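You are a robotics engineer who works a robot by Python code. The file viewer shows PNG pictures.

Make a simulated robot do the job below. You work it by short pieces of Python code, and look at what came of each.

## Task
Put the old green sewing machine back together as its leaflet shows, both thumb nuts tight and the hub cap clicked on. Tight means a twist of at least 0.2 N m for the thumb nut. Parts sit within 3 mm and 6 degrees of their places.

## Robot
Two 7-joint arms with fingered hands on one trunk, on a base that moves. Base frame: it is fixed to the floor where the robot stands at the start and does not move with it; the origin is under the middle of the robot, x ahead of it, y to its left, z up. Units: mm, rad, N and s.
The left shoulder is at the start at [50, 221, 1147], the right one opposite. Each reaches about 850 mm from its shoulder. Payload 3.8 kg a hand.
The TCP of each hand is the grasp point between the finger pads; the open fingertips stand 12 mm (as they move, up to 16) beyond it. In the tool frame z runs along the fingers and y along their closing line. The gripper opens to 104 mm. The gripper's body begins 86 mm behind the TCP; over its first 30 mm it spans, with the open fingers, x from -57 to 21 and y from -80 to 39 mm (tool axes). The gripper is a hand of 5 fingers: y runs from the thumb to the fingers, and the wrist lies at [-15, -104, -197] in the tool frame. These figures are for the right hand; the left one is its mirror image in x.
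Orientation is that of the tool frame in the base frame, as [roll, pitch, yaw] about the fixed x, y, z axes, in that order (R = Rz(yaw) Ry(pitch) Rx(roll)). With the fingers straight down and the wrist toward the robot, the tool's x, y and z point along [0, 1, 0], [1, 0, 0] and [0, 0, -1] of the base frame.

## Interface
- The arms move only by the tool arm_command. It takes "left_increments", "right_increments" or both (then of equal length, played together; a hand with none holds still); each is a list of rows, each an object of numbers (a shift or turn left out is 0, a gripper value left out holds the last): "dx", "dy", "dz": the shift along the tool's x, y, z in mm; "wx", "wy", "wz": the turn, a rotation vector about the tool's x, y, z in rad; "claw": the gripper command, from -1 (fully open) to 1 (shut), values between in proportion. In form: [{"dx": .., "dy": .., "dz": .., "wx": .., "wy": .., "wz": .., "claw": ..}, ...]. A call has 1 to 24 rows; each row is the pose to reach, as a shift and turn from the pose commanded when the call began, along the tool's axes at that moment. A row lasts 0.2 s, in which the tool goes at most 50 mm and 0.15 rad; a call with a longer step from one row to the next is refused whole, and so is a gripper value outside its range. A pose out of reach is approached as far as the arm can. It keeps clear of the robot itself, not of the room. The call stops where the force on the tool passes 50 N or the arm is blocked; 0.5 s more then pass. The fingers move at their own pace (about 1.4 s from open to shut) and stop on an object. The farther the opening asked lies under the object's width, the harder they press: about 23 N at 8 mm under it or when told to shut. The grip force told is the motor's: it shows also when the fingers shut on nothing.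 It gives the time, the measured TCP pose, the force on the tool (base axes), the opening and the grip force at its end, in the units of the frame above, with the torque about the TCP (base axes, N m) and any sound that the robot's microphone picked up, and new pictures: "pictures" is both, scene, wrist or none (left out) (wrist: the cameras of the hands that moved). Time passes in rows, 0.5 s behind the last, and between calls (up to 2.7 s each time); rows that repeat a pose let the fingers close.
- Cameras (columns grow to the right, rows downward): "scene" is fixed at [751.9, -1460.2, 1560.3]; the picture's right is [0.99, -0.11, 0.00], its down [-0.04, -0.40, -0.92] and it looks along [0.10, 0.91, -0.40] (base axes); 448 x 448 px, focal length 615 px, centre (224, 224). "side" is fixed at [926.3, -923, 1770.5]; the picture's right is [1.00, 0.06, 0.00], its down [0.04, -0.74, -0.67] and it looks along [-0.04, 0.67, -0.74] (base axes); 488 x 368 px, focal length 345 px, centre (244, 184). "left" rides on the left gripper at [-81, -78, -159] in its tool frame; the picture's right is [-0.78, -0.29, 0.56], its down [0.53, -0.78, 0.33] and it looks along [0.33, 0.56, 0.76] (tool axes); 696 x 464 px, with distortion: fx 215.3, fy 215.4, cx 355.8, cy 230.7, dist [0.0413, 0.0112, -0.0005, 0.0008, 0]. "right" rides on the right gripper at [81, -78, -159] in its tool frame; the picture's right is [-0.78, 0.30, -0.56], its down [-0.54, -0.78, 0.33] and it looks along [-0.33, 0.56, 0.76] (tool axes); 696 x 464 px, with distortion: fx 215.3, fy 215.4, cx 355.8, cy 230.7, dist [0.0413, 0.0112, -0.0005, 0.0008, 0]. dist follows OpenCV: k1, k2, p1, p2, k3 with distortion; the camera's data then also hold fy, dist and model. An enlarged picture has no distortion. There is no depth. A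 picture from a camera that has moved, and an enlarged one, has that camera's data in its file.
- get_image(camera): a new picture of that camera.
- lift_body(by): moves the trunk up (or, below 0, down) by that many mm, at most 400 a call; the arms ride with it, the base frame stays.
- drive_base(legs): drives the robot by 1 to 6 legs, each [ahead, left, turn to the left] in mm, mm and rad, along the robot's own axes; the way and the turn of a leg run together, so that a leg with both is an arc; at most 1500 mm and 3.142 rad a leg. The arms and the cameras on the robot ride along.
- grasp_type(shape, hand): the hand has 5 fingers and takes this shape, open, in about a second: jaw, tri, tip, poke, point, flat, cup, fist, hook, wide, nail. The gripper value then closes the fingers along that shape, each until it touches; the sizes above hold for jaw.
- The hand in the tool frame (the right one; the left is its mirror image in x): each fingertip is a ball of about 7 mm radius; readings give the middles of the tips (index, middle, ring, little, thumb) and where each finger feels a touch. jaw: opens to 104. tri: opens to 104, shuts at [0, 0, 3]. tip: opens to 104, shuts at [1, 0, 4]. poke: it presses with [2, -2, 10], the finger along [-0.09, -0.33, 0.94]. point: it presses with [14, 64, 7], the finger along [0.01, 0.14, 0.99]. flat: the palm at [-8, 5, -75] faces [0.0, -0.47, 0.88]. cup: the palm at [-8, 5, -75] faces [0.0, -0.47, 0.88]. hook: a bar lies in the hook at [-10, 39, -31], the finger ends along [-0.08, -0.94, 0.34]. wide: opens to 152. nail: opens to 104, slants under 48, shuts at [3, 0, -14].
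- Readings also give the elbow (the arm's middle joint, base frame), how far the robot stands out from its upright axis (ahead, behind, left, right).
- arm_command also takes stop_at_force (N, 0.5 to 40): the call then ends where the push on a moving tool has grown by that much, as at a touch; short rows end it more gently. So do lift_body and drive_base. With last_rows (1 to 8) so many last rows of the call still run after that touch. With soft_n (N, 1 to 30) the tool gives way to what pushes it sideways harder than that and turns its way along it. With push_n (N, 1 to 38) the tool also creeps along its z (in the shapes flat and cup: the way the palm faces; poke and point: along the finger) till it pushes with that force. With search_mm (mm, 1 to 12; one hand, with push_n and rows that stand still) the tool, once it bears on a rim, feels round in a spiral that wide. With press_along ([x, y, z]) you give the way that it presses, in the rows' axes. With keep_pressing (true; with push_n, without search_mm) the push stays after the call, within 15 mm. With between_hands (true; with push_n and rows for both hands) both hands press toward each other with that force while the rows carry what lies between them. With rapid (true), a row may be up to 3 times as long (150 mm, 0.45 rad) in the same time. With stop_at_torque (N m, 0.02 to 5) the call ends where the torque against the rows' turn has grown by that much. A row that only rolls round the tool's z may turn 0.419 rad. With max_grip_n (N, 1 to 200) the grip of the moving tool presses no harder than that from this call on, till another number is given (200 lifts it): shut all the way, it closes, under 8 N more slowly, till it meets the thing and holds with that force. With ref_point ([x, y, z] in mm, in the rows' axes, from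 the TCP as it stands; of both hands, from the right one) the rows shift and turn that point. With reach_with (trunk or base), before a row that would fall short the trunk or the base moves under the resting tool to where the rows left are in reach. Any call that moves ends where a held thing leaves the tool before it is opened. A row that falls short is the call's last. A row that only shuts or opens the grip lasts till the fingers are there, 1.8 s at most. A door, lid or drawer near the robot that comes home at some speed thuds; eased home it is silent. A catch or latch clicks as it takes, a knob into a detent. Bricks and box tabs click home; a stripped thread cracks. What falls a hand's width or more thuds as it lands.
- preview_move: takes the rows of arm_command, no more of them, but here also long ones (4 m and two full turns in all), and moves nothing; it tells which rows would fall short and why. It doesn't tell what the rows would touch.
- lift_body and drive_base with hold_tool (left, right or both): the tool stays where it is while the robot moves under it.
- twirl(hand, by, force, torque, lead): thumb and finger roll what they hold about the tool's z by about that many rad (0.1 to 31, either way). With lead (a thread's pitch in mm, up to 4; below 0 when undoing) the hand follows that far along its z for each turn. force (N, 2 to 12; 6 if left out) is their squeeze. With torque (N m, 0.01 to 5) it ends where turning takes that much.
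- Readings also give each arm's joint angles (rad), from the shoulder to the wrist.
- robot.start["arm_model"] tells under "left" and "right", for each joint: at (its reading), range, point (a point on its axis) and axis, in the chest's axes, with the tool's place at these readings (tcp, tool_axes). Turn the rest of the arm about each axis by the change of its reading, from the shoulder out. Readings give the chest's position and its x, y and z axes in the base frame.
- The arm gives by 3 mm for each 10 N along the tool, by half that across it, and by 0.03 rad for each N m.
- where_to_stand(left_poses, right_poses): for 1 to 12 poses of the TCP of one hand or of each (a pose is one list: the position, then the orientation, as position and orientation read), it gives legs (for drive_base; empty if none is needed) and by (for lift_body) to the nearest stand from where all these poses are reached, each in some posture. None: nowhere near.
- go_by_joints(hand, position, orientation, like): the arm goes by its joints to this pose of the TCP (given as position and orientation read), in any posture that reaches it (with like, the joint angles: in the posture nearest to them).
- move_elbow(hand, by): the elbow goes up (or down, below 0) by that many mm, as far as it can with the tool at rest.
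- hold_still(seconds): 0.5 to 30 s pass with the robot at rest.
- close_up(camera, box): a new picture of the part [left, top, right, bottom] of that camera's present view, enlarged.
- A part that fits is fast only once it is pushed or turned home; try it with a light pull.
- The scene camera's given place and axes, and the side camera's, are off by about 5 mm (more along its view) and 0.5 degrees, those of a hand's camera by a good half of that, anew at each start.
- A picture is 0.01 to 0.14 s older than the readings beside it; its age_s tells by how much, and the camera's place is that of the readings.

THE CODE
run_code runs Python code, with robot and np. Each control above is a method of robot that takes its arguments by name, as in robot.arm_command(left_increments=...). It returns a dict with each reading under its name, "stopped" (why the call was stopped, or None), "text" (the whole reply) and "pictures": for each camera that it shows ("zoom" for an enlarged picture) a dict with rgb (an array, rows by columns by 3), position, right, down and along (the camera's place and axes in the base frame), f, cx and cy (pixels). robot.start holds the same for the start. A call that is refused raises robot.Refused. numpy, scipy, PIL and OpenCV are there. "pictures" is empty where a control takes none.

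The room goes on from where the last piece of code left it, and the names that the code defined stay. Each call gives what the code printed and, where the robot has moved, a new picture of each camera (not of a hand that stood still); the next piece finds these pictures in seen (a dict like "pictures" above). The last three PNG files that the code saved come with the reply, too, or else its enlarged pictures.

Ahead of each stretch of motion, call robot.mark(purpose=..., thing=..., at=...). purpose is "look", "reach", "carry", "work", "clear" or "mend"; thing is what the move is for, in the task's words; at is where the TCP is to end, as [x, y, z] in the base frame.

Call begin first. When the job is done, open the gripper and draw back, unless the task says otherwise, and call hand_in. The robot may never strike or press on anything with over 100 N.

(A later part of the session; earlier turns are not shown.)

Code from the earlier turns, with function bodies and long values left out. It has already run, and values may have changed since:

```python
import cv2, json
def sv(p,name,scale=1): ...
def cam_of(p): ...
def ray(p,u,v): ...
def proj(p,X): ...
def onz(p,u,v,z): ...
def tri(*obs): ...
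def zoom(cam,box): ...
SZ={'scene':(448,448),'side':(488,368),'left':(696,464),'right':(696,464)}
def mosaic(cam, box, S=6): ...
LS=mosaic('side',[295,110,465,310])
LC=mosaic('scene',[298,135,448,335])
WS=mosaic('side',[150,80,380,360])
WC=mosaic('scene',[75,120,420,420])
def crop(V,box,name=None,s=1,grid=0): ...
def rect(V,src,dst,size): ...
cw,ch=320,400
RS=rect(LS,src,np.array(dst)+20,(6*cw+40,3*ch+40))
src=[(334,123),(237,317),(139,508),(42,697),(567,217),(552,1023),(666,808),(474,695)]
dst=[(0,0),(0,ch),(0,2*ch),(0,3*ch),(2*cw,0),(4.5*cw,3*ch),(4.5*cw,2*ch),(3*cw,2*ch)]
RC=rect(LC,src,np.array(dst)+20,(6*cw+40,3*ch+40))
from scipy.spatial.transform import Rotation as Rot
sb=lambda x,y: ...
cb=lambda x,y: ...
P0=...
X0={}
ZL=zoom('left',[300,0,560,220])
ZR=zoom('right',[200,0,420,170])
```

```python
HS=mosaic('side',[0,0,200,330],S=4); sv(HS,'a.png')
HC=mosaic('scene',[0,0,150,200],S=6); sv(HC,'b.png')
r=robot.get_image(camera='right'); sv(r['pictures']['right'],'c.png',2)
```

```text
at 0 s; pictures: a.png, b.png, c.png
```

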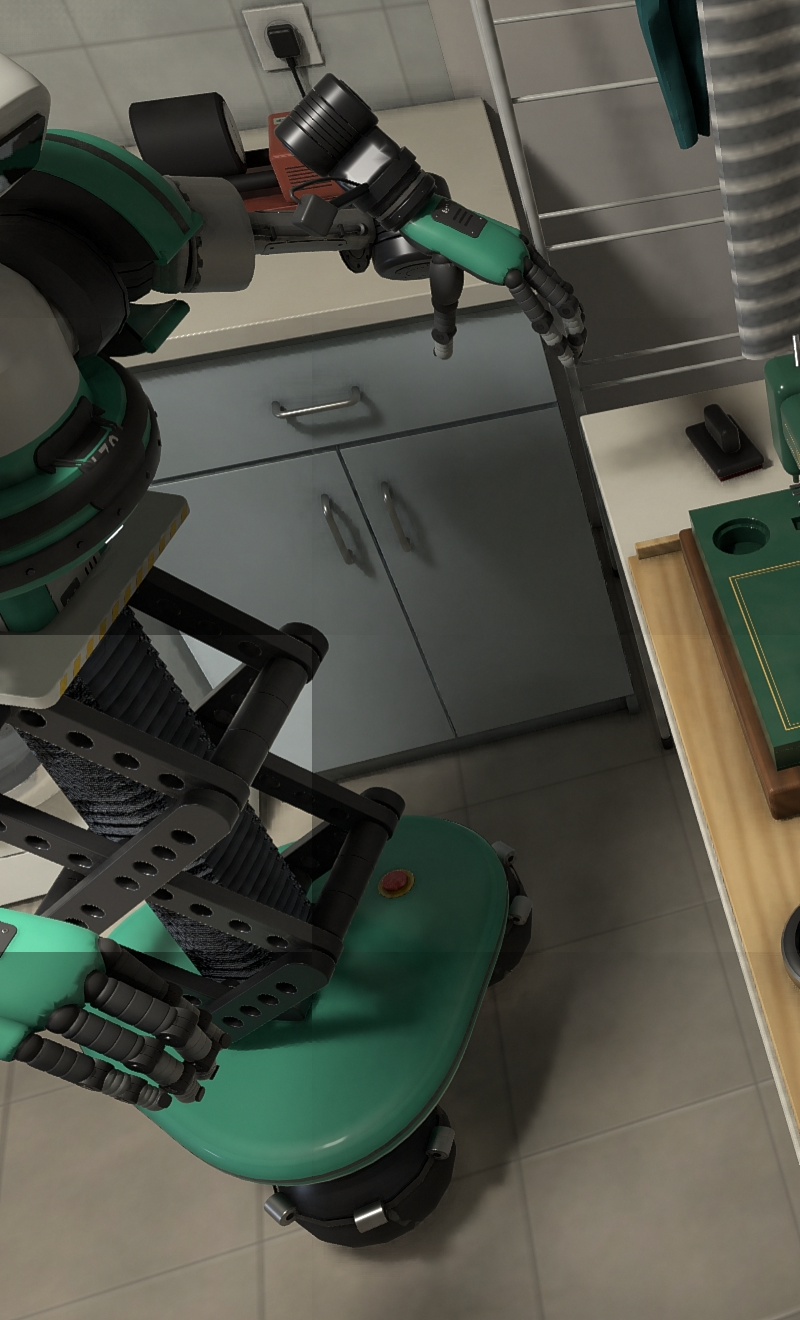

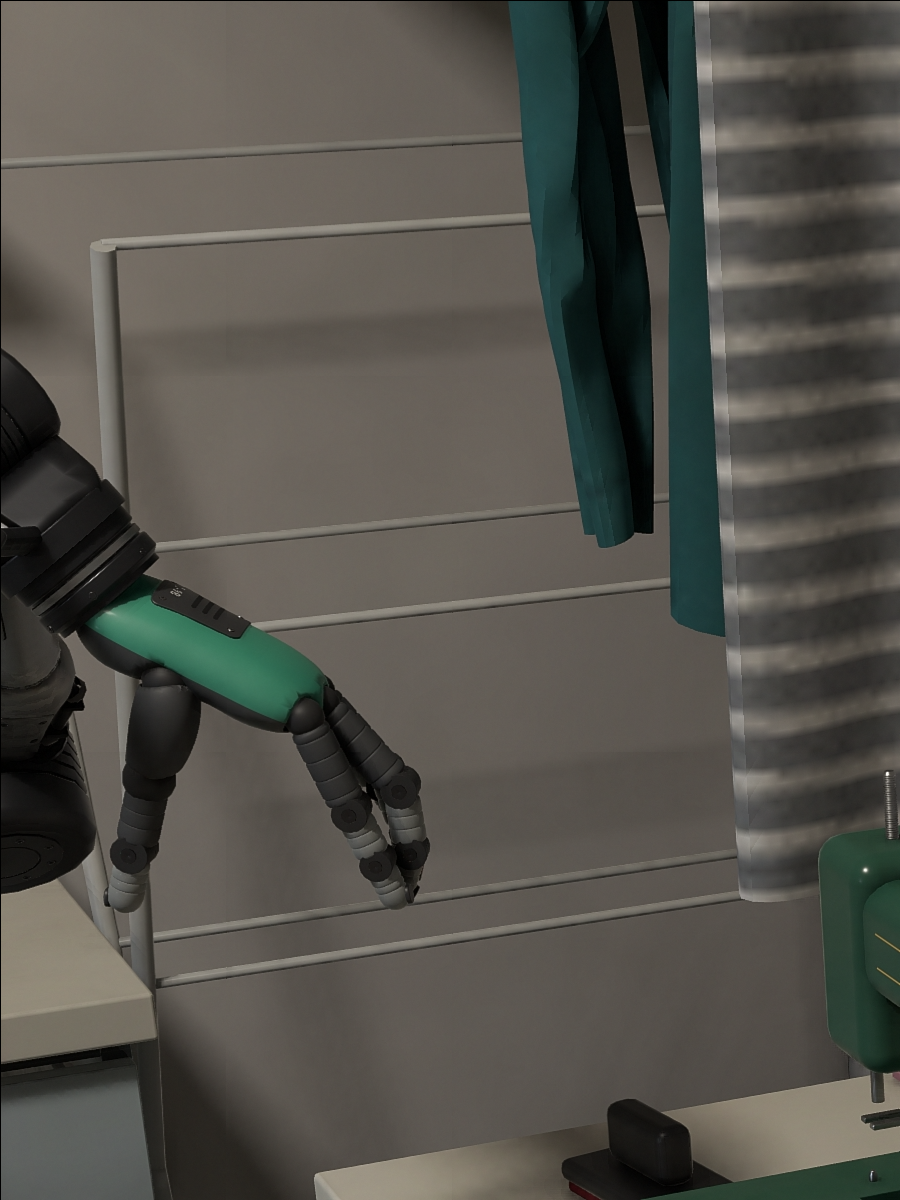

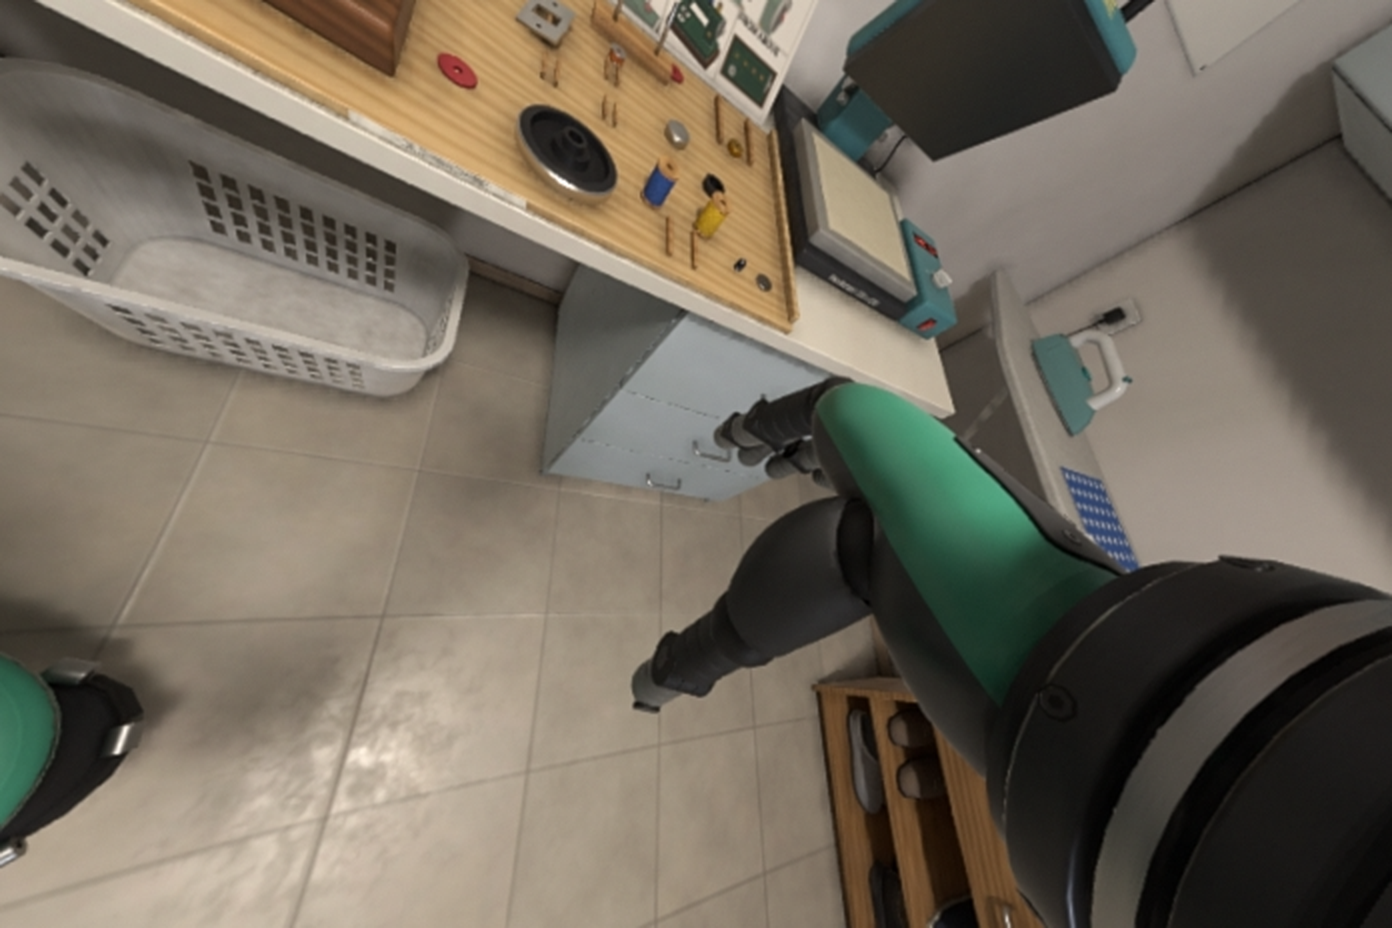

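```python
def hmosaic(cam,boxes,f=1290):
    zs=[zoom(cam,b) for b in boxes]
    lo=np.array([1e9,1e9]);hi=-lo
    for z in zs:
        s=f/z['f'];h,w=z['rgb'].shape[:2]
        lo=np.minimum(lo,[-z['cx']*s,-z['cy']*s]);hi=np.maximum(hi,[(w-z['cx'])*s,(h-z['cy'])*s])
    V={k:zs[0][k] for k in('position','right','down','along')};V.update(f=f,cx=-lo[0],cy=-lo[1]);W,H=(hi-lo).astype(int)
    out=np.zeros((H,W,3),np.uint8)
    for z in zs:
        s=f/z['f'];M=np.array([[s,0,V['cx']-s*z['cx']],[0,s,V['cy']-s*z['cy']]])
        im=cv2.warpAffine(z['rgb'],M,(W,H),flags=cv2.INTER_CUBIC);m=cv2.warpAffine(np.full(z['rgb'].shape[:2],255,np.uint8),M,(W,H))==255
        out[m]=im[m]
    V['rgb']=out;V['cam']=cam;return V
def gridboxes(l,t,r_,b,w=116,h=77.3):
    xs=np.linspace(l,r_-w,max(1,int(np.ceil((r_-l-w)/(w*0.8)))+1)); ys=np.linspace(t,b-h,max(1,int(np.ceil((b-t-h)/(h*0.8)))+1))
    return [[x,y,x+w,y+h] for y in ys for x in xs]
HL0=hmosaic('left',gridboxes(295,0,560,215),f=1100); HR0=hmosaic('right',gridboxes(180,0,410,170),f=1290)
WS['cam']='side';WC['cam']='scene'
def overlay(V,pts,name=None,box=None,s=1):
    im=V['rgb'].copy()
    for k,X in pts.items():
        u,v=proj(V,X)
        if 0<=u<im.shape[1] and 0<=v<im.shape[0]:
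            cv2.circle(im,(int(round(u)),int(round(v))),2,(255,0,255),-1);cv2.putText(im,k,(int(u)+5,int(v)-5),0,0.45,(0,255,255),1)
    if name: sv(im,name)
    return im
sv(HL0,'a.png');sv(HR0,'b.png');print(HL0['rgb'].shape,HR0['rgb'].shape)
for k in X0: print(k,proj(HL0,X0[k]).round(),proj(HR0,X0[k]).round())
```

```text
(1053, 1327, 3) (974, 1353, 3)
stud1_top [119. -84.] [-3175. -6268.]
stud2_top [ 294. -327.] [-1500. -4052.]
stud1_bot [198.  45.] [-2574. -4785.]
stud2_bot [ 372. -136.] [-1237. -3055.]
boss1 [ 507. -421.] [ -518. -2391.]
boss2 [ 661. -644.] [ 1.000e+00 -1.773e+03]
shaft [ 869. -595.] [ 388. -882.]
bedFL [614. 724.] [-2373. -1777.]
bedFR [1272. -142.] [225. -56.]
bedBR [789. -51.] [ 343. -325.]
well [625. 564.] [-1482. -1334.]
pinL [449. 577.] [-1498. -1606.]
pinR [532. 466.] [-1029. -1249.]
goldFL [785. 441.] [-1048.  -951.]
goldFR [1186.  -92.] [ 174. -128.]
goldBR [795. -27.] [ 281. -352.]
knob [247. 581.] [ -775. -1226.]
nutA [389. 362.] [ -90. -697.]
race [509. 261.] [ 113. -477.]
dog [514. 193.] [ 300. -372.]
discA [866.  28.] [470.  -2.]
feltA [1215.  -29.] [426. 221.]
plateH1 [ 955. -106.] [632.  98.]
plateH2 [ 869. -116.] [675.  45.]
wheel [1555. -435.] [734. 382.]
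blue [1698. -756.] [982. 459.]
yellow [1877. -987.] [1129.  556.]
springB [ 2106. -1024.] [1177.  727.]
discB [ 2207. -1119.] [1241.  786.]
case [1507. -681.] [1097.  505.]
cap [1251. -499.] [1002.  360.]
bobbin [ 953. -254.] [838. 155.]
nutB [1248. -639.] [1155.  401.]
feltB [ 932. -341.] [982. 204.]
pinA [ 838. -401.] [890. -67.]
pinB [ 921. -513.] [1000.   33.]
pinA_bot [ 857. -226.] [827.  77.]
pinB_bot [ 934. -333.] [936. 161.]
springA [457. 436.] [-337. -728.]
at 0 s; pictures: a.png, b.png
```

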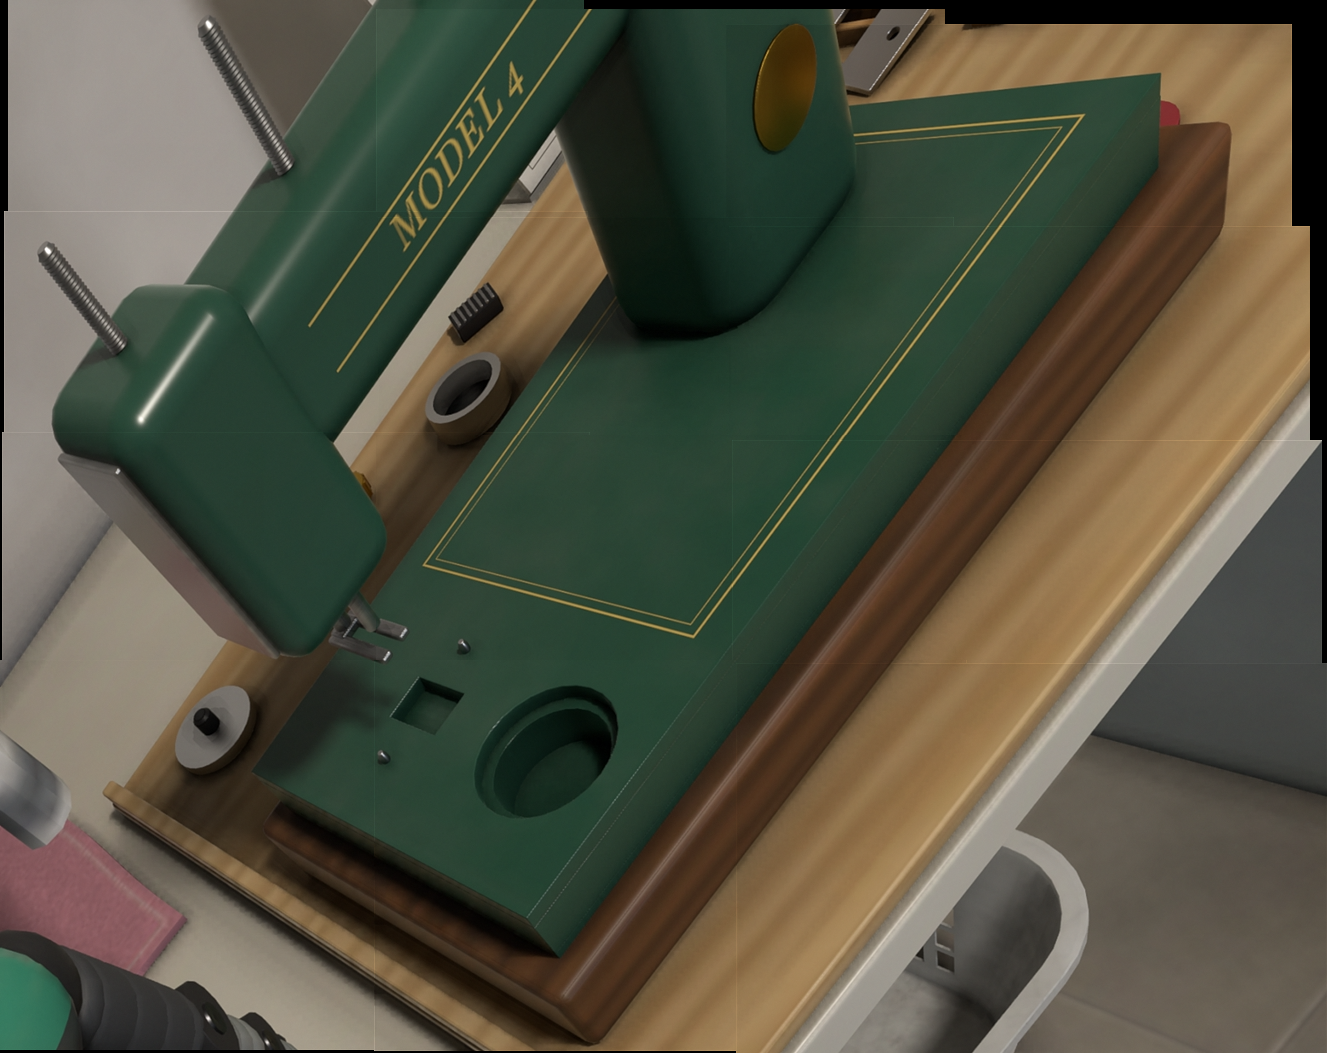

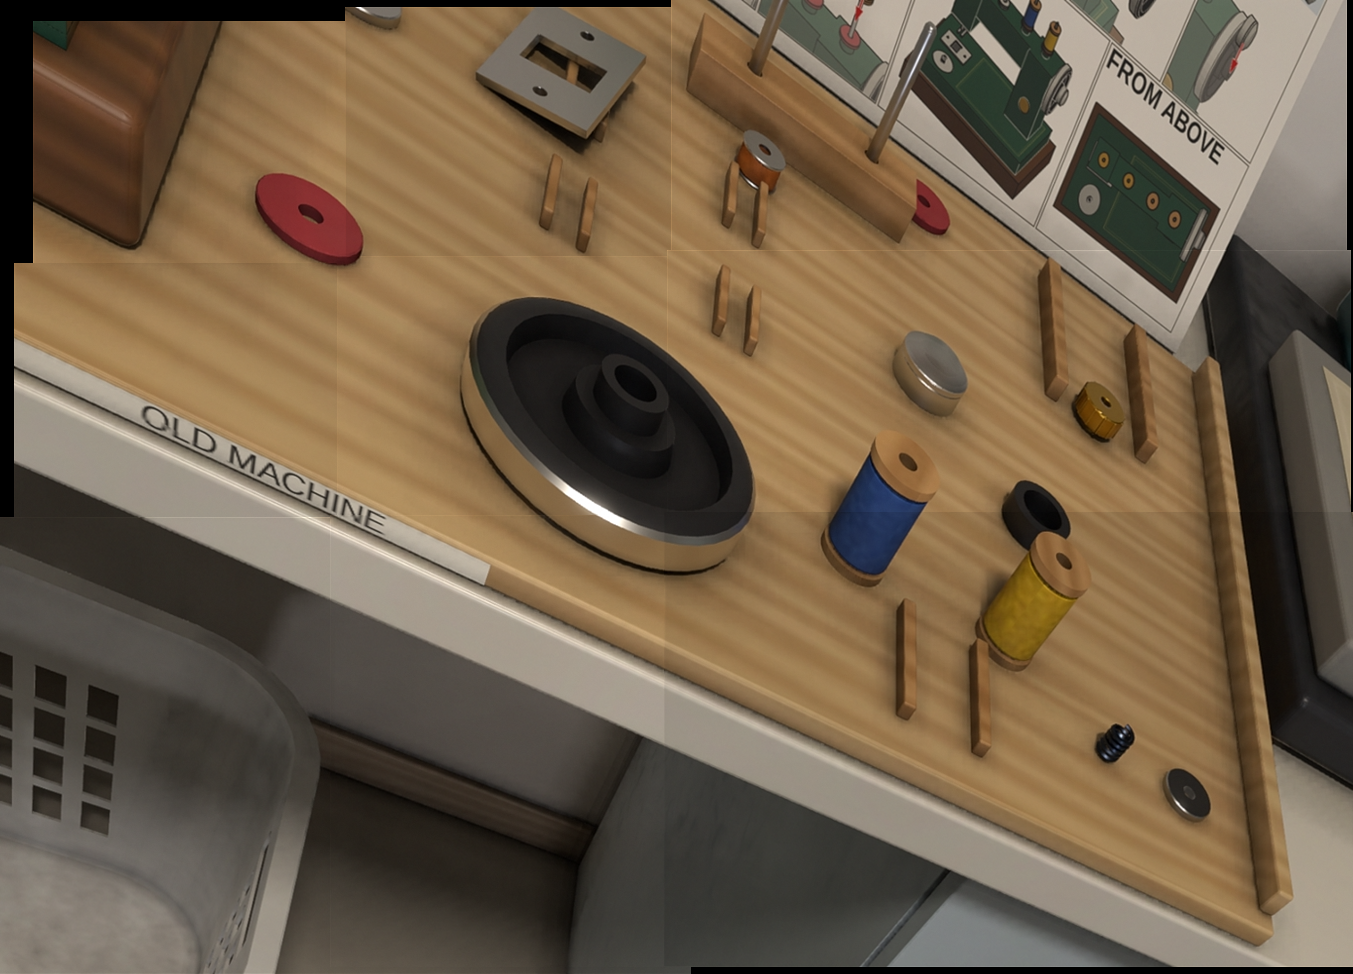

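```python
from scipy.optimize import least_squares
import pickle
def Rcw(V): 
    M=np.array([V['right'],V['down'],V['along']],float).T
    U,_,Vt=np.linalg.svd(M); return U@Vt
CAL={c:np.zeros(6) for c in SZ}
def corr(V,c=None,dv=None):
    c=CAL[V['cam']] if c is None else c
    if dv is None: dv=V.get('dv')
    if dv is not None: c=c+dv
    R=Rcw(V); R2=R@Rot.from_rotvec(c[3:]).as_matrix()
    W=dict(V); W['position']=np.array(V['position'])+R@c[:3]; W['right'],W['down'],W['along']=R2.T; return W
VIEWS={'WS':WS,'WC':WC,'HL0':HL0,'HR0':HR0}
OBS=[]
for k,(a,b) in P0.items():
    if k in('springA',): continue
    OBS+= [('WS',k,a,1.2),('WC',k,b,1.2)]
for k,a in {'stud1_top':(46,247),'stud2_top':(206,22),'stud1_bot':(119,347),'stud2_bot':(286,168),'bedFL':(527,916),'bedFR':(1161,73),'goldFL':(694,636),'goldFR':(1084,115),'well':(546,751),'pinL':(381,754),'pinR':(462,643),'knob':(203,717),'race':(463,389),'dog':(471,305),'plateH1':(893,34)}.items(): OBS.append(('HL0',k,a,2))
for k,a in {'feltA':(311,213),'plateH1':(540,91),'plateH2':(587,36),'wheel':(636,382),'blue':(908,461),'yellow':(1064,561),'discB':(1189,793),'case':(1041,509),'cap':(935,364),'bobbin':(765,149),'nutB':(1106,402),'feltB':(923,202),'pinB':(930,29),'pinA_bot':(755,70),'pinB_bot':(872,157),'springB':(1122,733)}.items(): OBS.append(('HR0',k,a,1.5))
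LEVEL=[['bedFL','bedFR','bedBR','goldFL','goldFR','goldBR','well'],['feltA','feltB'],['discA','discB'],['blue','yellow'],['nutA','nutB'],['boss1','boss2'],['pinL','pinR'],['plateH1','plateH2']]
VERT=[['stud1_top','stud1_bot'],['stud2_top','stud2_bot']]
PRI={}  # name:(xyz,sigma)
LM=dict(X0)
def ba(verbose=True):
    names=sorted({o[1] for o in OBS}); cams=list(SZ); hv=[v for v in VIEWS if VIEWS[v]['cam'] in('left','right') and any(o[0]==v for o in OBS)]
    x0=np.concatenate([CAL[c] for c in cams]+[VIEWS[v].get('dv',np.zeros(6)) for v in hv]+[LM[n] for n in names])
    ni={n:i for i,n in enumerate(names)}; off=6*(len(cams)+len(hv))
    byv={}
    for o in OBS: byv.setdefault(o[0],[]).append(o)
    def res(x,detail=False):
        X=x[off:].reshape(-1,3); r=[];d=[]
        for i,c in enumerate(cams):
            s=[4,4,6,.008,.008,.008] if c in('scene','side') else [2,2,3,.005,.005,.005]
            r.append(x[6*i:6*i+6]/s)
        for j,v in enumerate(hv): r.append(x[24+6*j:30+6*j]/np.array([.3,.3,.3,.001,.001,.001]))
        for v,os_ in byv.items():
            V=VIEWS[v];i=cams.index(V['cam']);dv=x[24+6*hv.index(v):30+6*hv.index(v)] if v in hv else np.zeros(6)
            W=corr(V,x[6*i:6*i+6],dv); e=proj(W,X[[ni[o[1]] for o in os_]])-np.array([o[2] for o in os_])
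            r.append((e/np.array([o[3] for o in os_])[:,None]).ravel()); d+=[(v,o[1],ee.round(1)) for o,ee in zip(os_,e) if np.linalg.norm(ee)>2*o[3]]
        for g in LEVEL:
            z=np.array([X[ni[n],2] for n in g if n in ni])
            if len(z): r.append((z-z.mean())/0.15)
        for a,b in VERT: r.append((X[ni[a],:2]-X[ni[b],:2])/0.2)
        for n,(p,s) in PRI.items(): r.append((X[ni[n]]-p)/s)
        return d if detail else np.concatenate(r)
    s=least_squares(res,x0,loss='soft_l1',f_scale=2,x_scale='jac')
    for i,c in enumerate(cams): CAL[c]=s.x[6*i:6*i+6]
    for j,v in enumerate(hv): VIEWS[v]['dv']=s.x[24+6*j:30+6*j]
    for n in names: LM[n]=s.x[off:].reshape(-1,3)[ni[n]]
    if verbose:
        print('cost',s.cost,len(s.fun)-len(s.x)); print(res(s.x,True))
        for c in cams: print(c,CAL[c][:3].round(2),CAL[c][3:].round(4))
ba()
d=LM['bedFL']-LM['bedFR']; TH=np.arctan2(d[1],d[0])-np.pi/2; print('TH',TH, np.linalg.norm(d))
d=LM['goldFL']-LM['goldFR'];print(np.arctan2(d[1],d[0])-np.pi/2);d=LM['stud1_top']-LM['boss2'];print(np.arctan2(d[1],d[0])-np.pi/2)
RT=Rot.from_euler('z',TH).as_matrix()
T=lambda X:np.asarray(X,float)@RT   # base->table
B=lambda X:np.asarray(X,float)@RT.T
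for k in LM: print(k,LM[k].round(1),T(LM[k]).round(1))
```

```text
cost 28.718337855189276 125
[('HR0', 'plateH2', array([-4.1,  1.5])), ('HR0', 'cap', array([ 0.9, -3.2]))]
scene [-2.94  2.67  3.03] [-0.0053 -0.0024 -0.0033]
side [ 2.03 -0.7  -1.62] [ 0.0052 -0.0008  0.0013]
left [-0.98 -0.09 -2.31] [ 0.0009  0.003  -0.0005]
right [0.06 0.27 2.46] [-0.0014  0.0065 -0.0064]
TH 0.4088178035992176 322.66913143781363
0.40962678678839914
0.41182105590113793
stud1_top [ 714.7  104.7 1134.5] [ 697.5 -188.  1134.5]
stud2_top [ 742.9   40.9 1132.4] [ 698.  -257.8 1132.4]
stud1_bot [ 714.8  104.8 1105.3] [ 697.5 -188.  1105.3]
stud2_bot [ 742.9   41.  1095.3] [ 698.  -257.7 1095.3]
boss1 [ 770.2  -22.  1107.1] [ 698.  -326.4 1107.1]
boss2 [ 796.   -81.3 1107.1] [ 698.1 -391.  1107.1]
shaft [ 826.  -147.6 1059. ] [ 699.3 -463.8 1059. ]
bedFL [593.6 105.6 940.5] [ 586.6 -139.1  940.5]
bedFR [ 721.8 -190.5  940.5] [ 586.6 -461.7  940.5]
bedBR [ 876.7 -125.3  940.5] [ 754.6 -463.5  940.5]
well [649.9  71.  940.5] [ 624.5 -193.2  940.5]
pinL [698.9 120.8 944.2] [ 689.3 -166.9  944.2]
pinR [719.4  73.  944.2] [ 689.1 -219.   944.2]
goldFL [649.6  11.9 940.5] [ 600.8 -247.4  940.5]
goldFR [ 729.2 -171.5  940.6] [ 601.  -447.3  940.6]
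goldBR [ 857.6 -115.3  940.5] [ 741.1 -446.7  940.5]
knob [883.4 203.3 886.7] [ 891.4 -164.7  886.7]
nutA [956.8  76.6 884.5] [ 908.4 -310.   884.5]
race [9.507e+02 3.000e-01 8.855e+02] [ 872.4 -377.7  885.5]
dog [1014.   -32.2  879.5] [ 917.7 -432.6  879.5]
discA [ 910.8 -167.4  874.9] [ 769.2 -515.7  874.9]
feltA [ 786.  -225.4  874.2] [ 631.6 -519.2  874.2]
plateH1 [ 935.4 -225.8  880.3] [ 768.5 -579.1  880.3]
plateH2 [ 987.3 -215.4  880.5] [ 820.3 -590.1  880.5]
wheel [ 796.3 -334.8  903.1] [ 597.6 -623.7  903.1]
blue [ 854.5 -419.3  919. ] [ 617.4 -724.4  919. ]
yellow [ 882.8 -489.   919. ] [ 615.6 -799.7  919. ]
springB [ 873.3 -553.2  884.7] [ 581.4 -854.8  884.7]
discB [ 891.3 -598.5  874.9] [ 579.9 -903.5  874.9]
case [ 970.4 -469.6  882.6] [ 703.7 -816.6  882.6]
cap [ 997.5 -394.5  883.9] [ 758.5 -758.6  883.9]
bobbin [1028.  -285.4  881.9] [ 829.8 -670.5  881.9]
nutB [1093.1 -466.1  884.5] [ 817.7 -862.2  884.5]
feltB [1125.9 -338.2  874.2] [ 898.6 -757.9  874.2]
pinA [1061.7 -261.6  946.4] [ 870.2 -662.1  946.4]
pinB [1085.4 -315.1  944.9] [ 870.7 -720.6  944.9]
pinA_bot [1062.2 -260.2  887.8] [ 871.2 -661.   887.8]
pinB_bot [1086.3 -315.2  887.9] [ 871.5 -721.1  887.9]
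springA [864.5  24.5 919.9] [ 803.  -321.1  919.9]
at 0 s; pictures: none, as the robot has not moved
```

```python
TH=0.4098
RT=Rot.from_euler('z',TH).as_matrix()
def ortho(V,c,half=30,ppm=6,ax=None,ticks=True,label=None,gain=1.0):
    # c in table frame; picture: right = -Y', up = +X' (as the robot sees it) unless ax=(right,up) given (table frame)
    W=corr(V); n=int(2*half*ppm); g=(np.arange(n)+0.5)/ppm-half
    ex,ey=(np.array([0,-1.,0]),np.array([1.,0,0])) if ax is None else map(np.array,ax)
    P=np.asarray(c,float)+g[None,:,None]*ex-g[:,None,None]*ey
    uv=(proj(W,B(P.reshape(-1,3))).reshape(n,n,2)+PXO).astype(np.float32)
    im=cv2.remap(V['rgb'],uv[...,0],uv[...,1],cv2.INTER_CUBIC)
    if gain!=1: im=(255*(im/255.)**(1/gain)).astype(np.uint8)
    if ticks:
        for t in range(-int(half)//5*5,int(half)+1,5):
            p=int(round((t+half)*ppm)); L=6 if t%10==0 else 3
            cv2.line(im,(p,n//2-L),(p,n//2+L),(0,255,255),1);cv2.line(im,(n//2-L,p),(n//2+L,p),(0,255,255),1)
    if label: cv2.putText(im,label,(3,14),0,0.5,(255,255,0),1)
    return im
PXO=0.0
def sheet(ims,cols,name):
    h=max(i.shape[0] for i in ims);w=max(i.shape[1] for i in ims);rows=-(-len(ims)//cols)
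    o=np.zeros((rows*h,cols*w,3),np.uint8)
    for k,i in enumerate(ims): o[k//cols*h:k//cols*h+i.shape[0],k%cols*w:k%cols*w+i.shape[1]]=i
    sv(o,name)
ks=['well','race','case','bobbin','dog','knob','discA','discB','nutA','nutB','cap','feltA','feltB','blue','springB','boss2']
sheet([ortho(WS,T(LM[k]),30,6,label=k,gain=1.4) for k in ks],4,'a.png')
def side_ax(V,c):
    d=T(corr(V)['position'])-c; d[2]=0; d/=np.linalg.norm(d); return (np.cross([0,0,1.],d),np.array([0,0,1.]))
sheet([ortho(WC,T(LM[k]),30,6,ax=side_ax(WC,T(LM[k])),label=k,gain=1.4) for k in ks],4,'b.png')
sheet([ortho(V,[660,-193,940.5],70,6,gain=1.6) for V in(WS,HL0)]+[ortho(WS,T(LM['wheel'])-[0,0,12],70,6,gain=1.6),ortho(WS,(T(LM['plateH1'])+T(LM['plateH2']))/2,70,6)],2,'c.png')
```

```text
at 0 s; pictures: a.png, b.png, c.png
```

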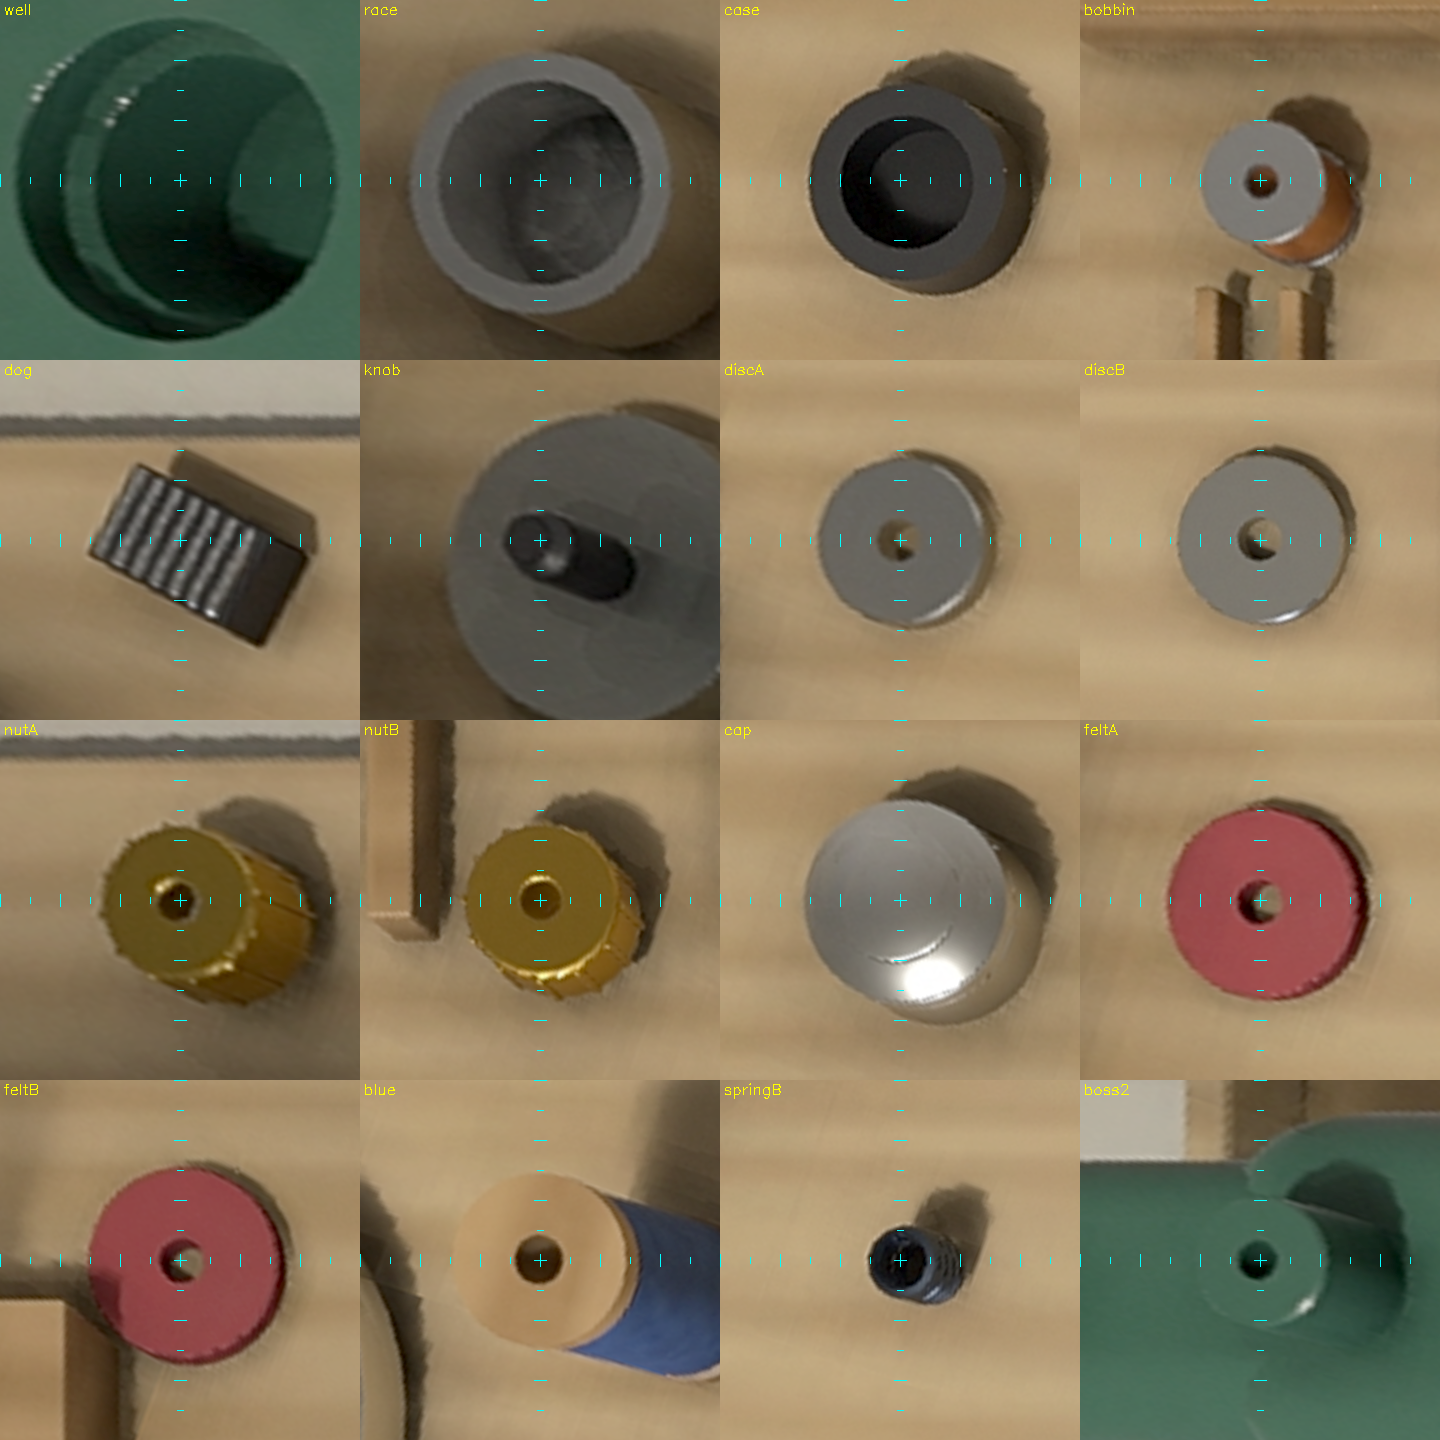

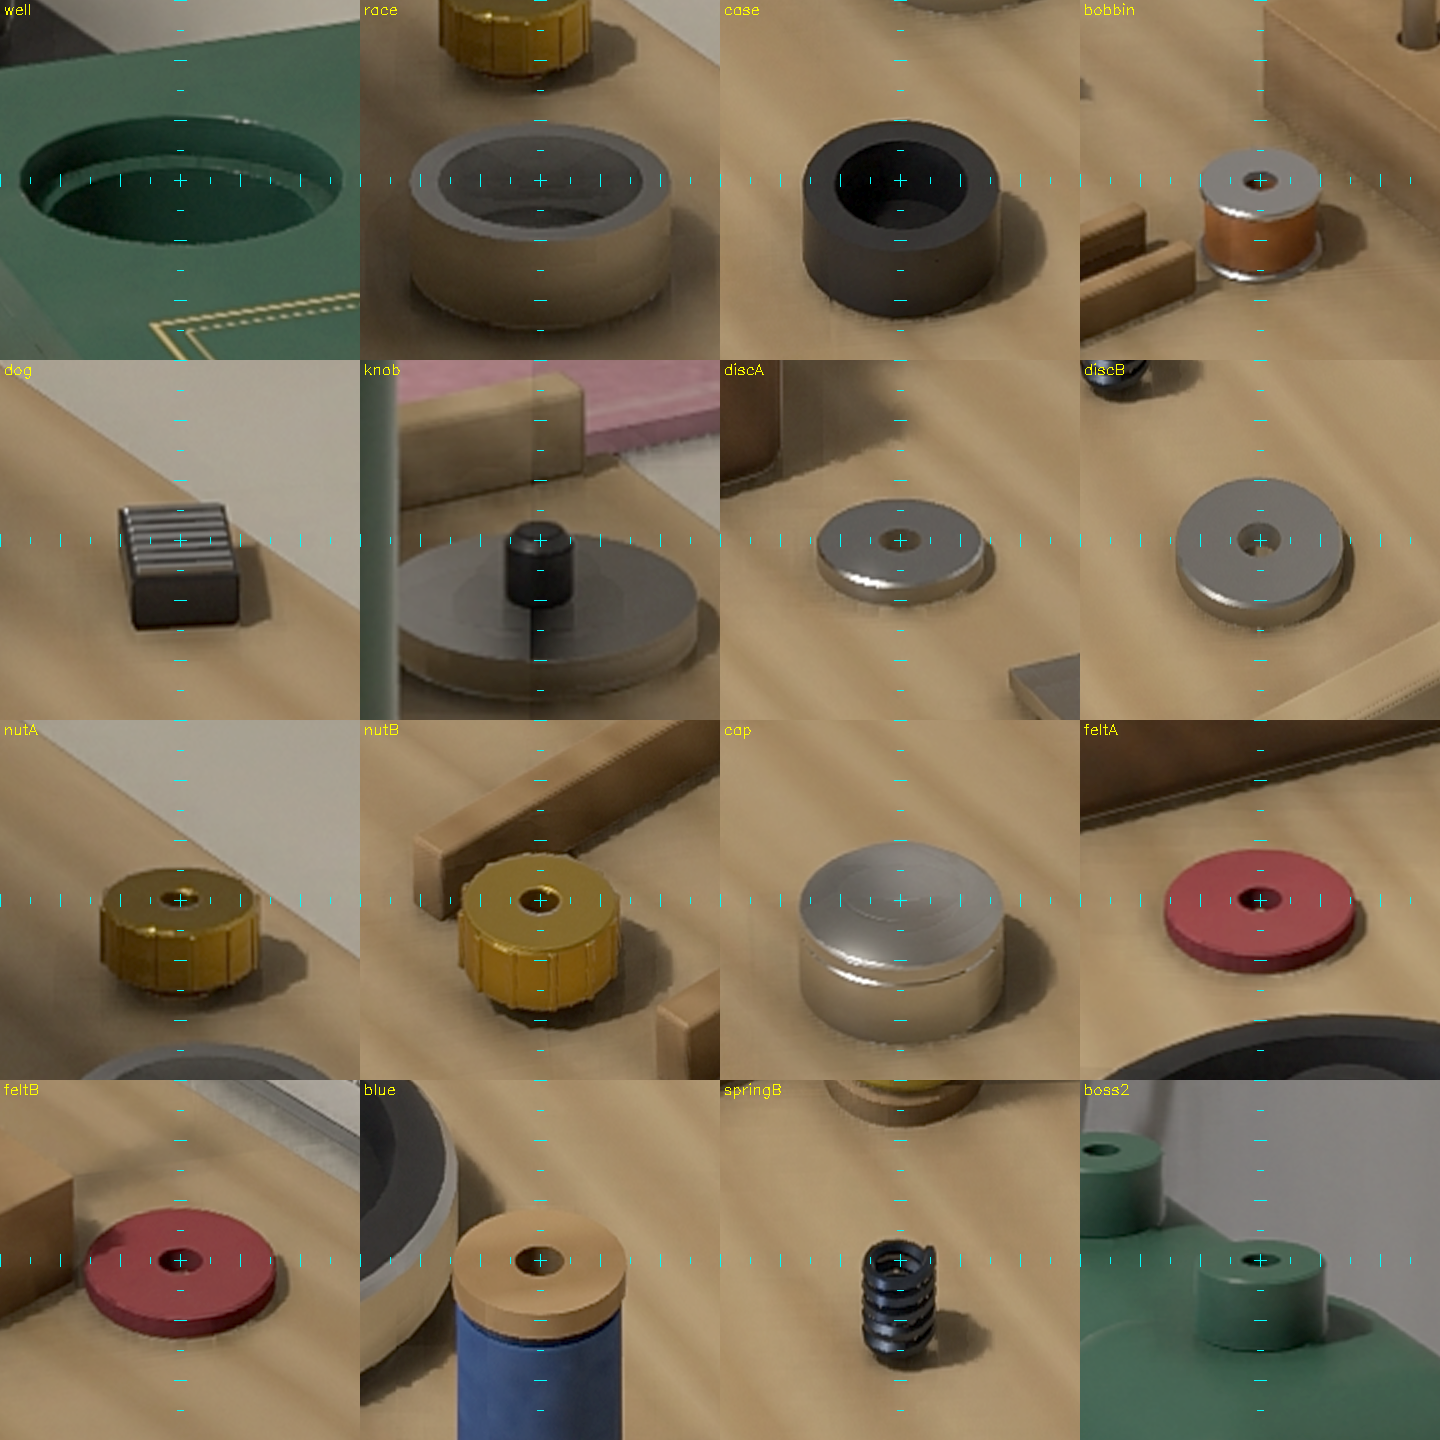

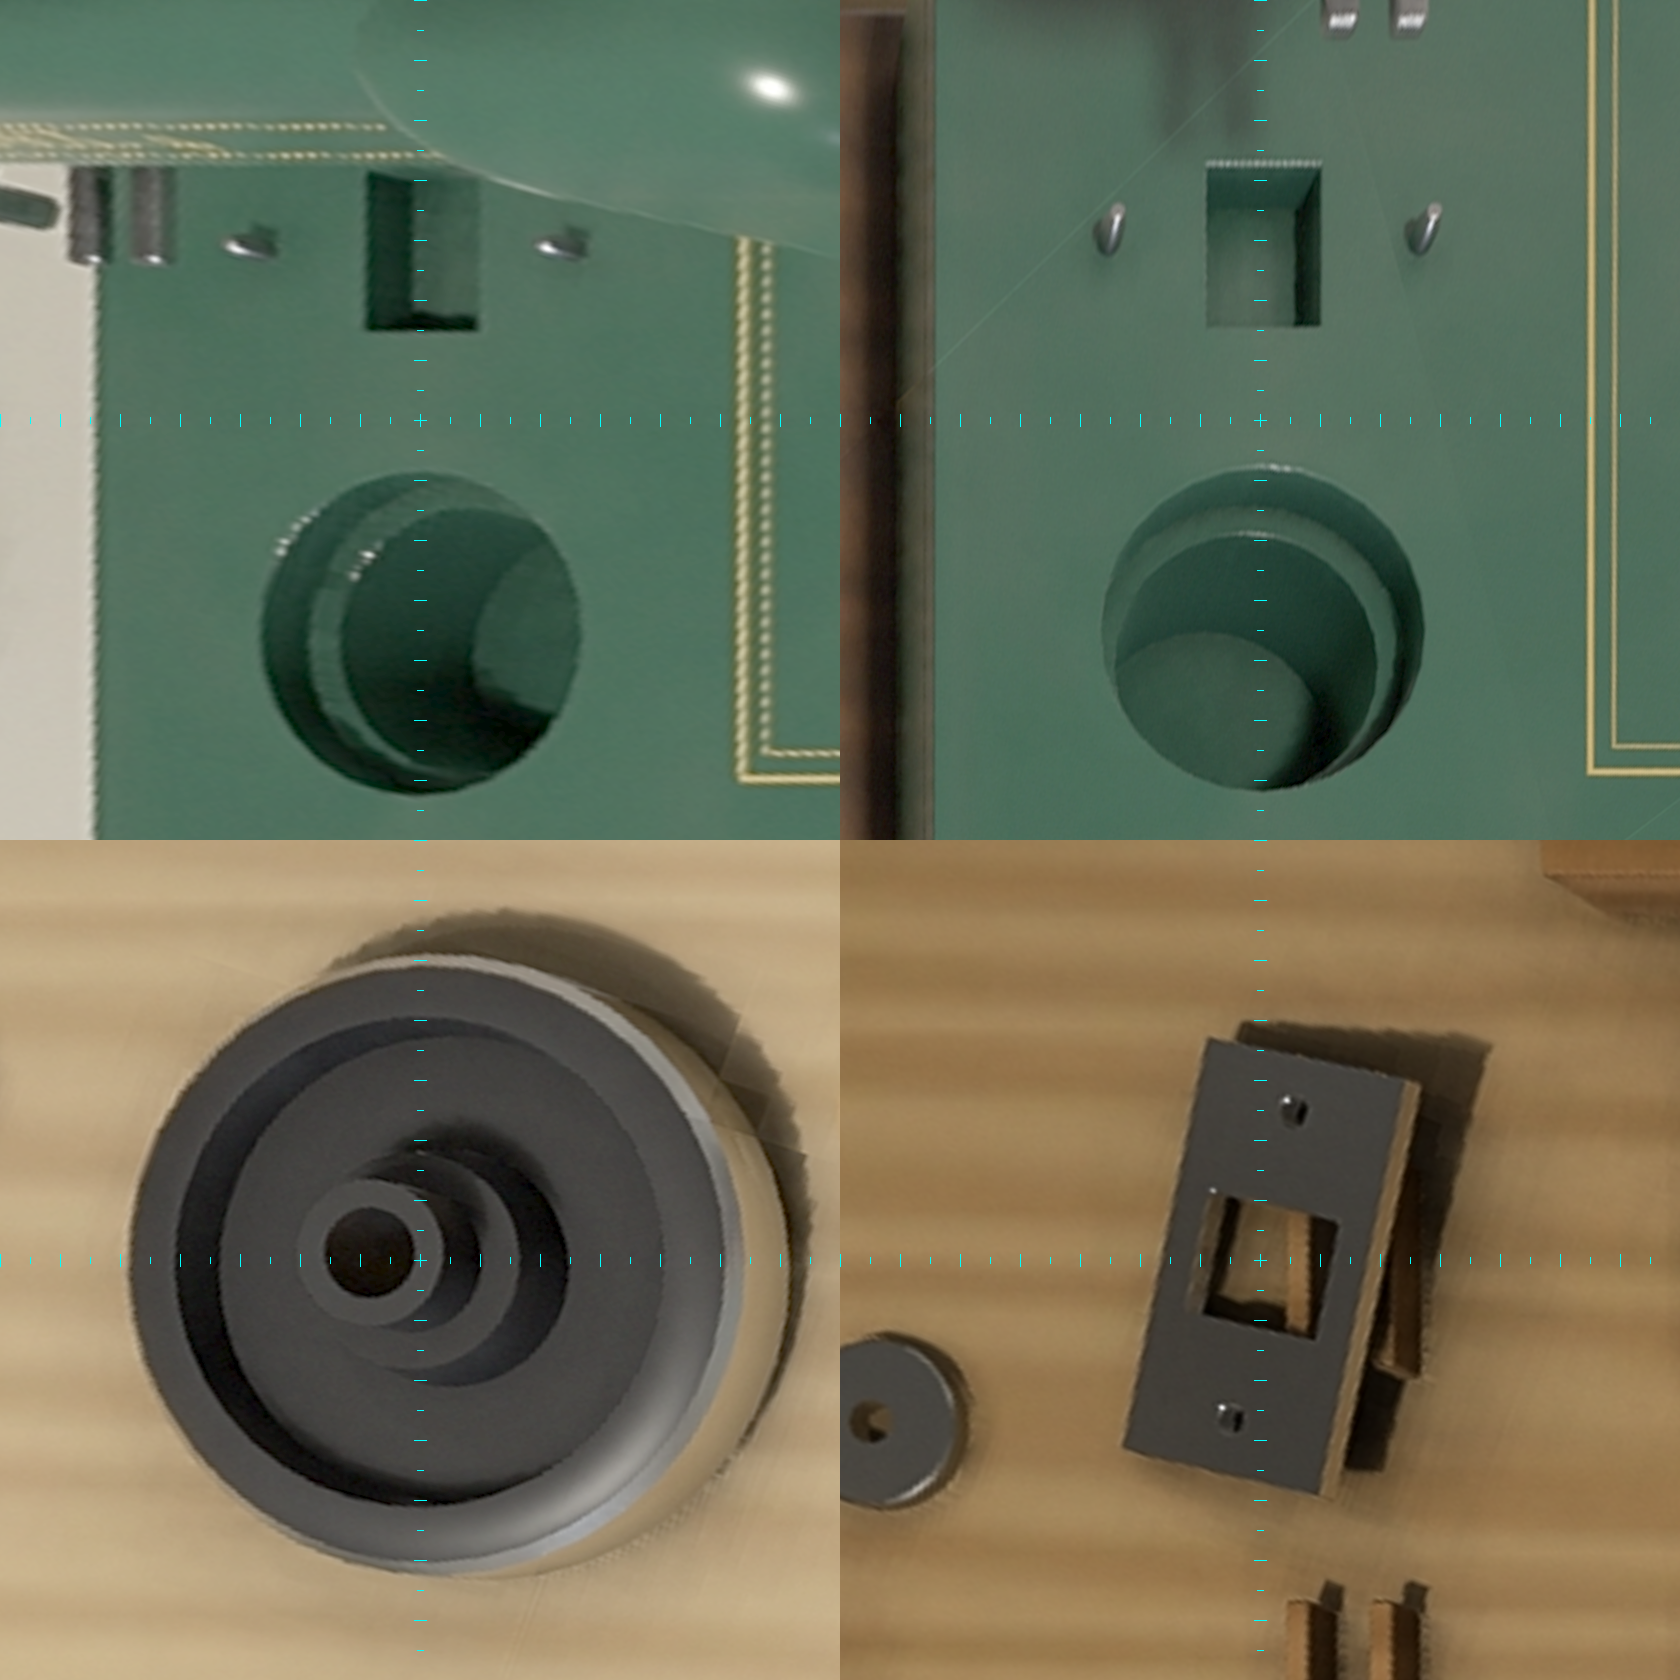

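```python
G={c:dict(robot.get_image(camera=c)['pictures'][c],cam=c) for c in SZ}
def ctri(*obs): 
    X,e=tri(*[(corr(V),u,v) for V,u,v in obs]); return T(X).round(1),e
def cz(V,u,v,z): return T(onz(corr(V),u,v,z)).round(1)
print('springA',ctri((WS,551,399),(WC,790,597)))
print('towel front-bottom',ctri((WS,214,55),(WC,290,178)))
print('table corner left front',cz(G['side'],145.5,104,860),cz(G['scene'],52.5,196,860))
print('board corners',cz(WS,42,356,870.5),cz(WS,636,230,870.5),cz(WS,430,1645,870.5),cz(WS,1312,1303,870.5))
LS['cam']='side';LC['cam']='scene'
print('leaflet TL',ctri((LS,374,45),(LC,356,52)),'BL',ctri((LS,48,457),(LC,26,703)))
print('press top corner',ctri((LS,371,899),(LC,605,339)))
print('press plate corner',ctri((WS,913,1571),(WC,1657,1486)))
print('press lid front right',ctri((G['right'],560,44),(G['right'],560,44.1),(G['side'],470,368)))
print('basket',[cz(G['right'],u,v,z) for u,v,z in[(200,197,0),(210,182,280),(100,158,280),(0,135,280)]],[cz(G['scene'],128,375,280)],[cz(G['left'],425,280,280)])
print('drawers',cz(G['right'],272,236,0),cz(G['right'],360,249,0))
HS['cam']='side'
print('base',[cz(HS,u,v,z) for u,v,z in[(505,850,150),(440,1110,150),(530,920,50),(455,1170,50)]])
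print('cabinet',[cz(HS,u,v,0) for u,v in[(635,715),(300,780)]])
print('head bottom, foot',ctri((WC,413,399),(HL0,388,659)),ctri((WC,423,406),(HL0,405,635)),ctri((WC,427,381),(HL0,373,627)))
print('pocket',[cz(HL0,u,v,940.5) for u,v in[(390,714),(421,678),(464,694),(435,734)]])
sheet([ortho(WC,[698,-190,1010],90,5,ax=([-1,0,0],[0,0,1]),gain=1.5),ortho(HL0,[671,-190,1010],90,5,ax=([0,-1,0],[0,0,1]),gain=1.5)],2,'a.png')
sv(G['left'],'b.png',2)
```

```text
springA (array([ 820.3, -274.5,  885.4]), [0.1, 0.1])
towel front-bottom (array([ 669.3,  -71.7, 1050.7]), [0.4, 0.4])
table corner left front [519.1 175.2 860. ] [515.9 169.3 860. ]
board corners [ 521.9 -100.2  870.5] [ 944.2 -110.1  870.5] [ 520.5 -955.1  870.5] [ 939.6 -955.5  870.5]
leaflet TL (array([1110.2, -523.5, 1122.1]), [0.1, 0.1]) BL (array([ 962.3, -521.2,  859.3]), [0.6, 0.6])
press top corner (array([ 787.4, -986.1, 1211.6]), [0.2, 0.2])
press plate corner (array([  704.3, -1009.3,   920.8]), [0.3, 0.3])
press lid front right (array([  795.7, -1227.5,  1226.3]), [21.5, 21.7, 43.1])
basket [array([ 708. , -470.6,    0. ]), array([ 646.2, -508.9,  280. ]), array([ 628.4, -235.1,  280. ]), array([620.6, -83.8, 280. ])] [array([641. , -49.2, 280. ])] [array([678.9,   1. , 280. ])]
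drawers [ 565.5 -827.8    0. ] [  578.4 -1445.8     0. ]
base [array([258.5, 194.4, 150. ]), array([ 126.5, -201. ,  150. ]), array([262.7, 133.6,  50. ]), array([ 114.4, -233. ,   50. ])]
cabinet [array([491.3, 549.6,   0. ]), array([-67.8, 596.1,   0. ])]
head bottom, foot (array([ 677.3, -188.2,  978.8]), [0.1, 0.1]) (array([ 677.7, -198.5,  978.7]), [0.2, 0.2]) (array([ 682.7, -192.9,  988.1]), [0.1, 0.1])
pocket [array([ 703.3, -185. ,  940.5]), array([ 700.9, -203. ,  940.5]), array([ 675.3, -202.9,  940.5]), array([ 675.2, -184.4,  940.5])]
at 0 s; pictures: a.png, b.png
```

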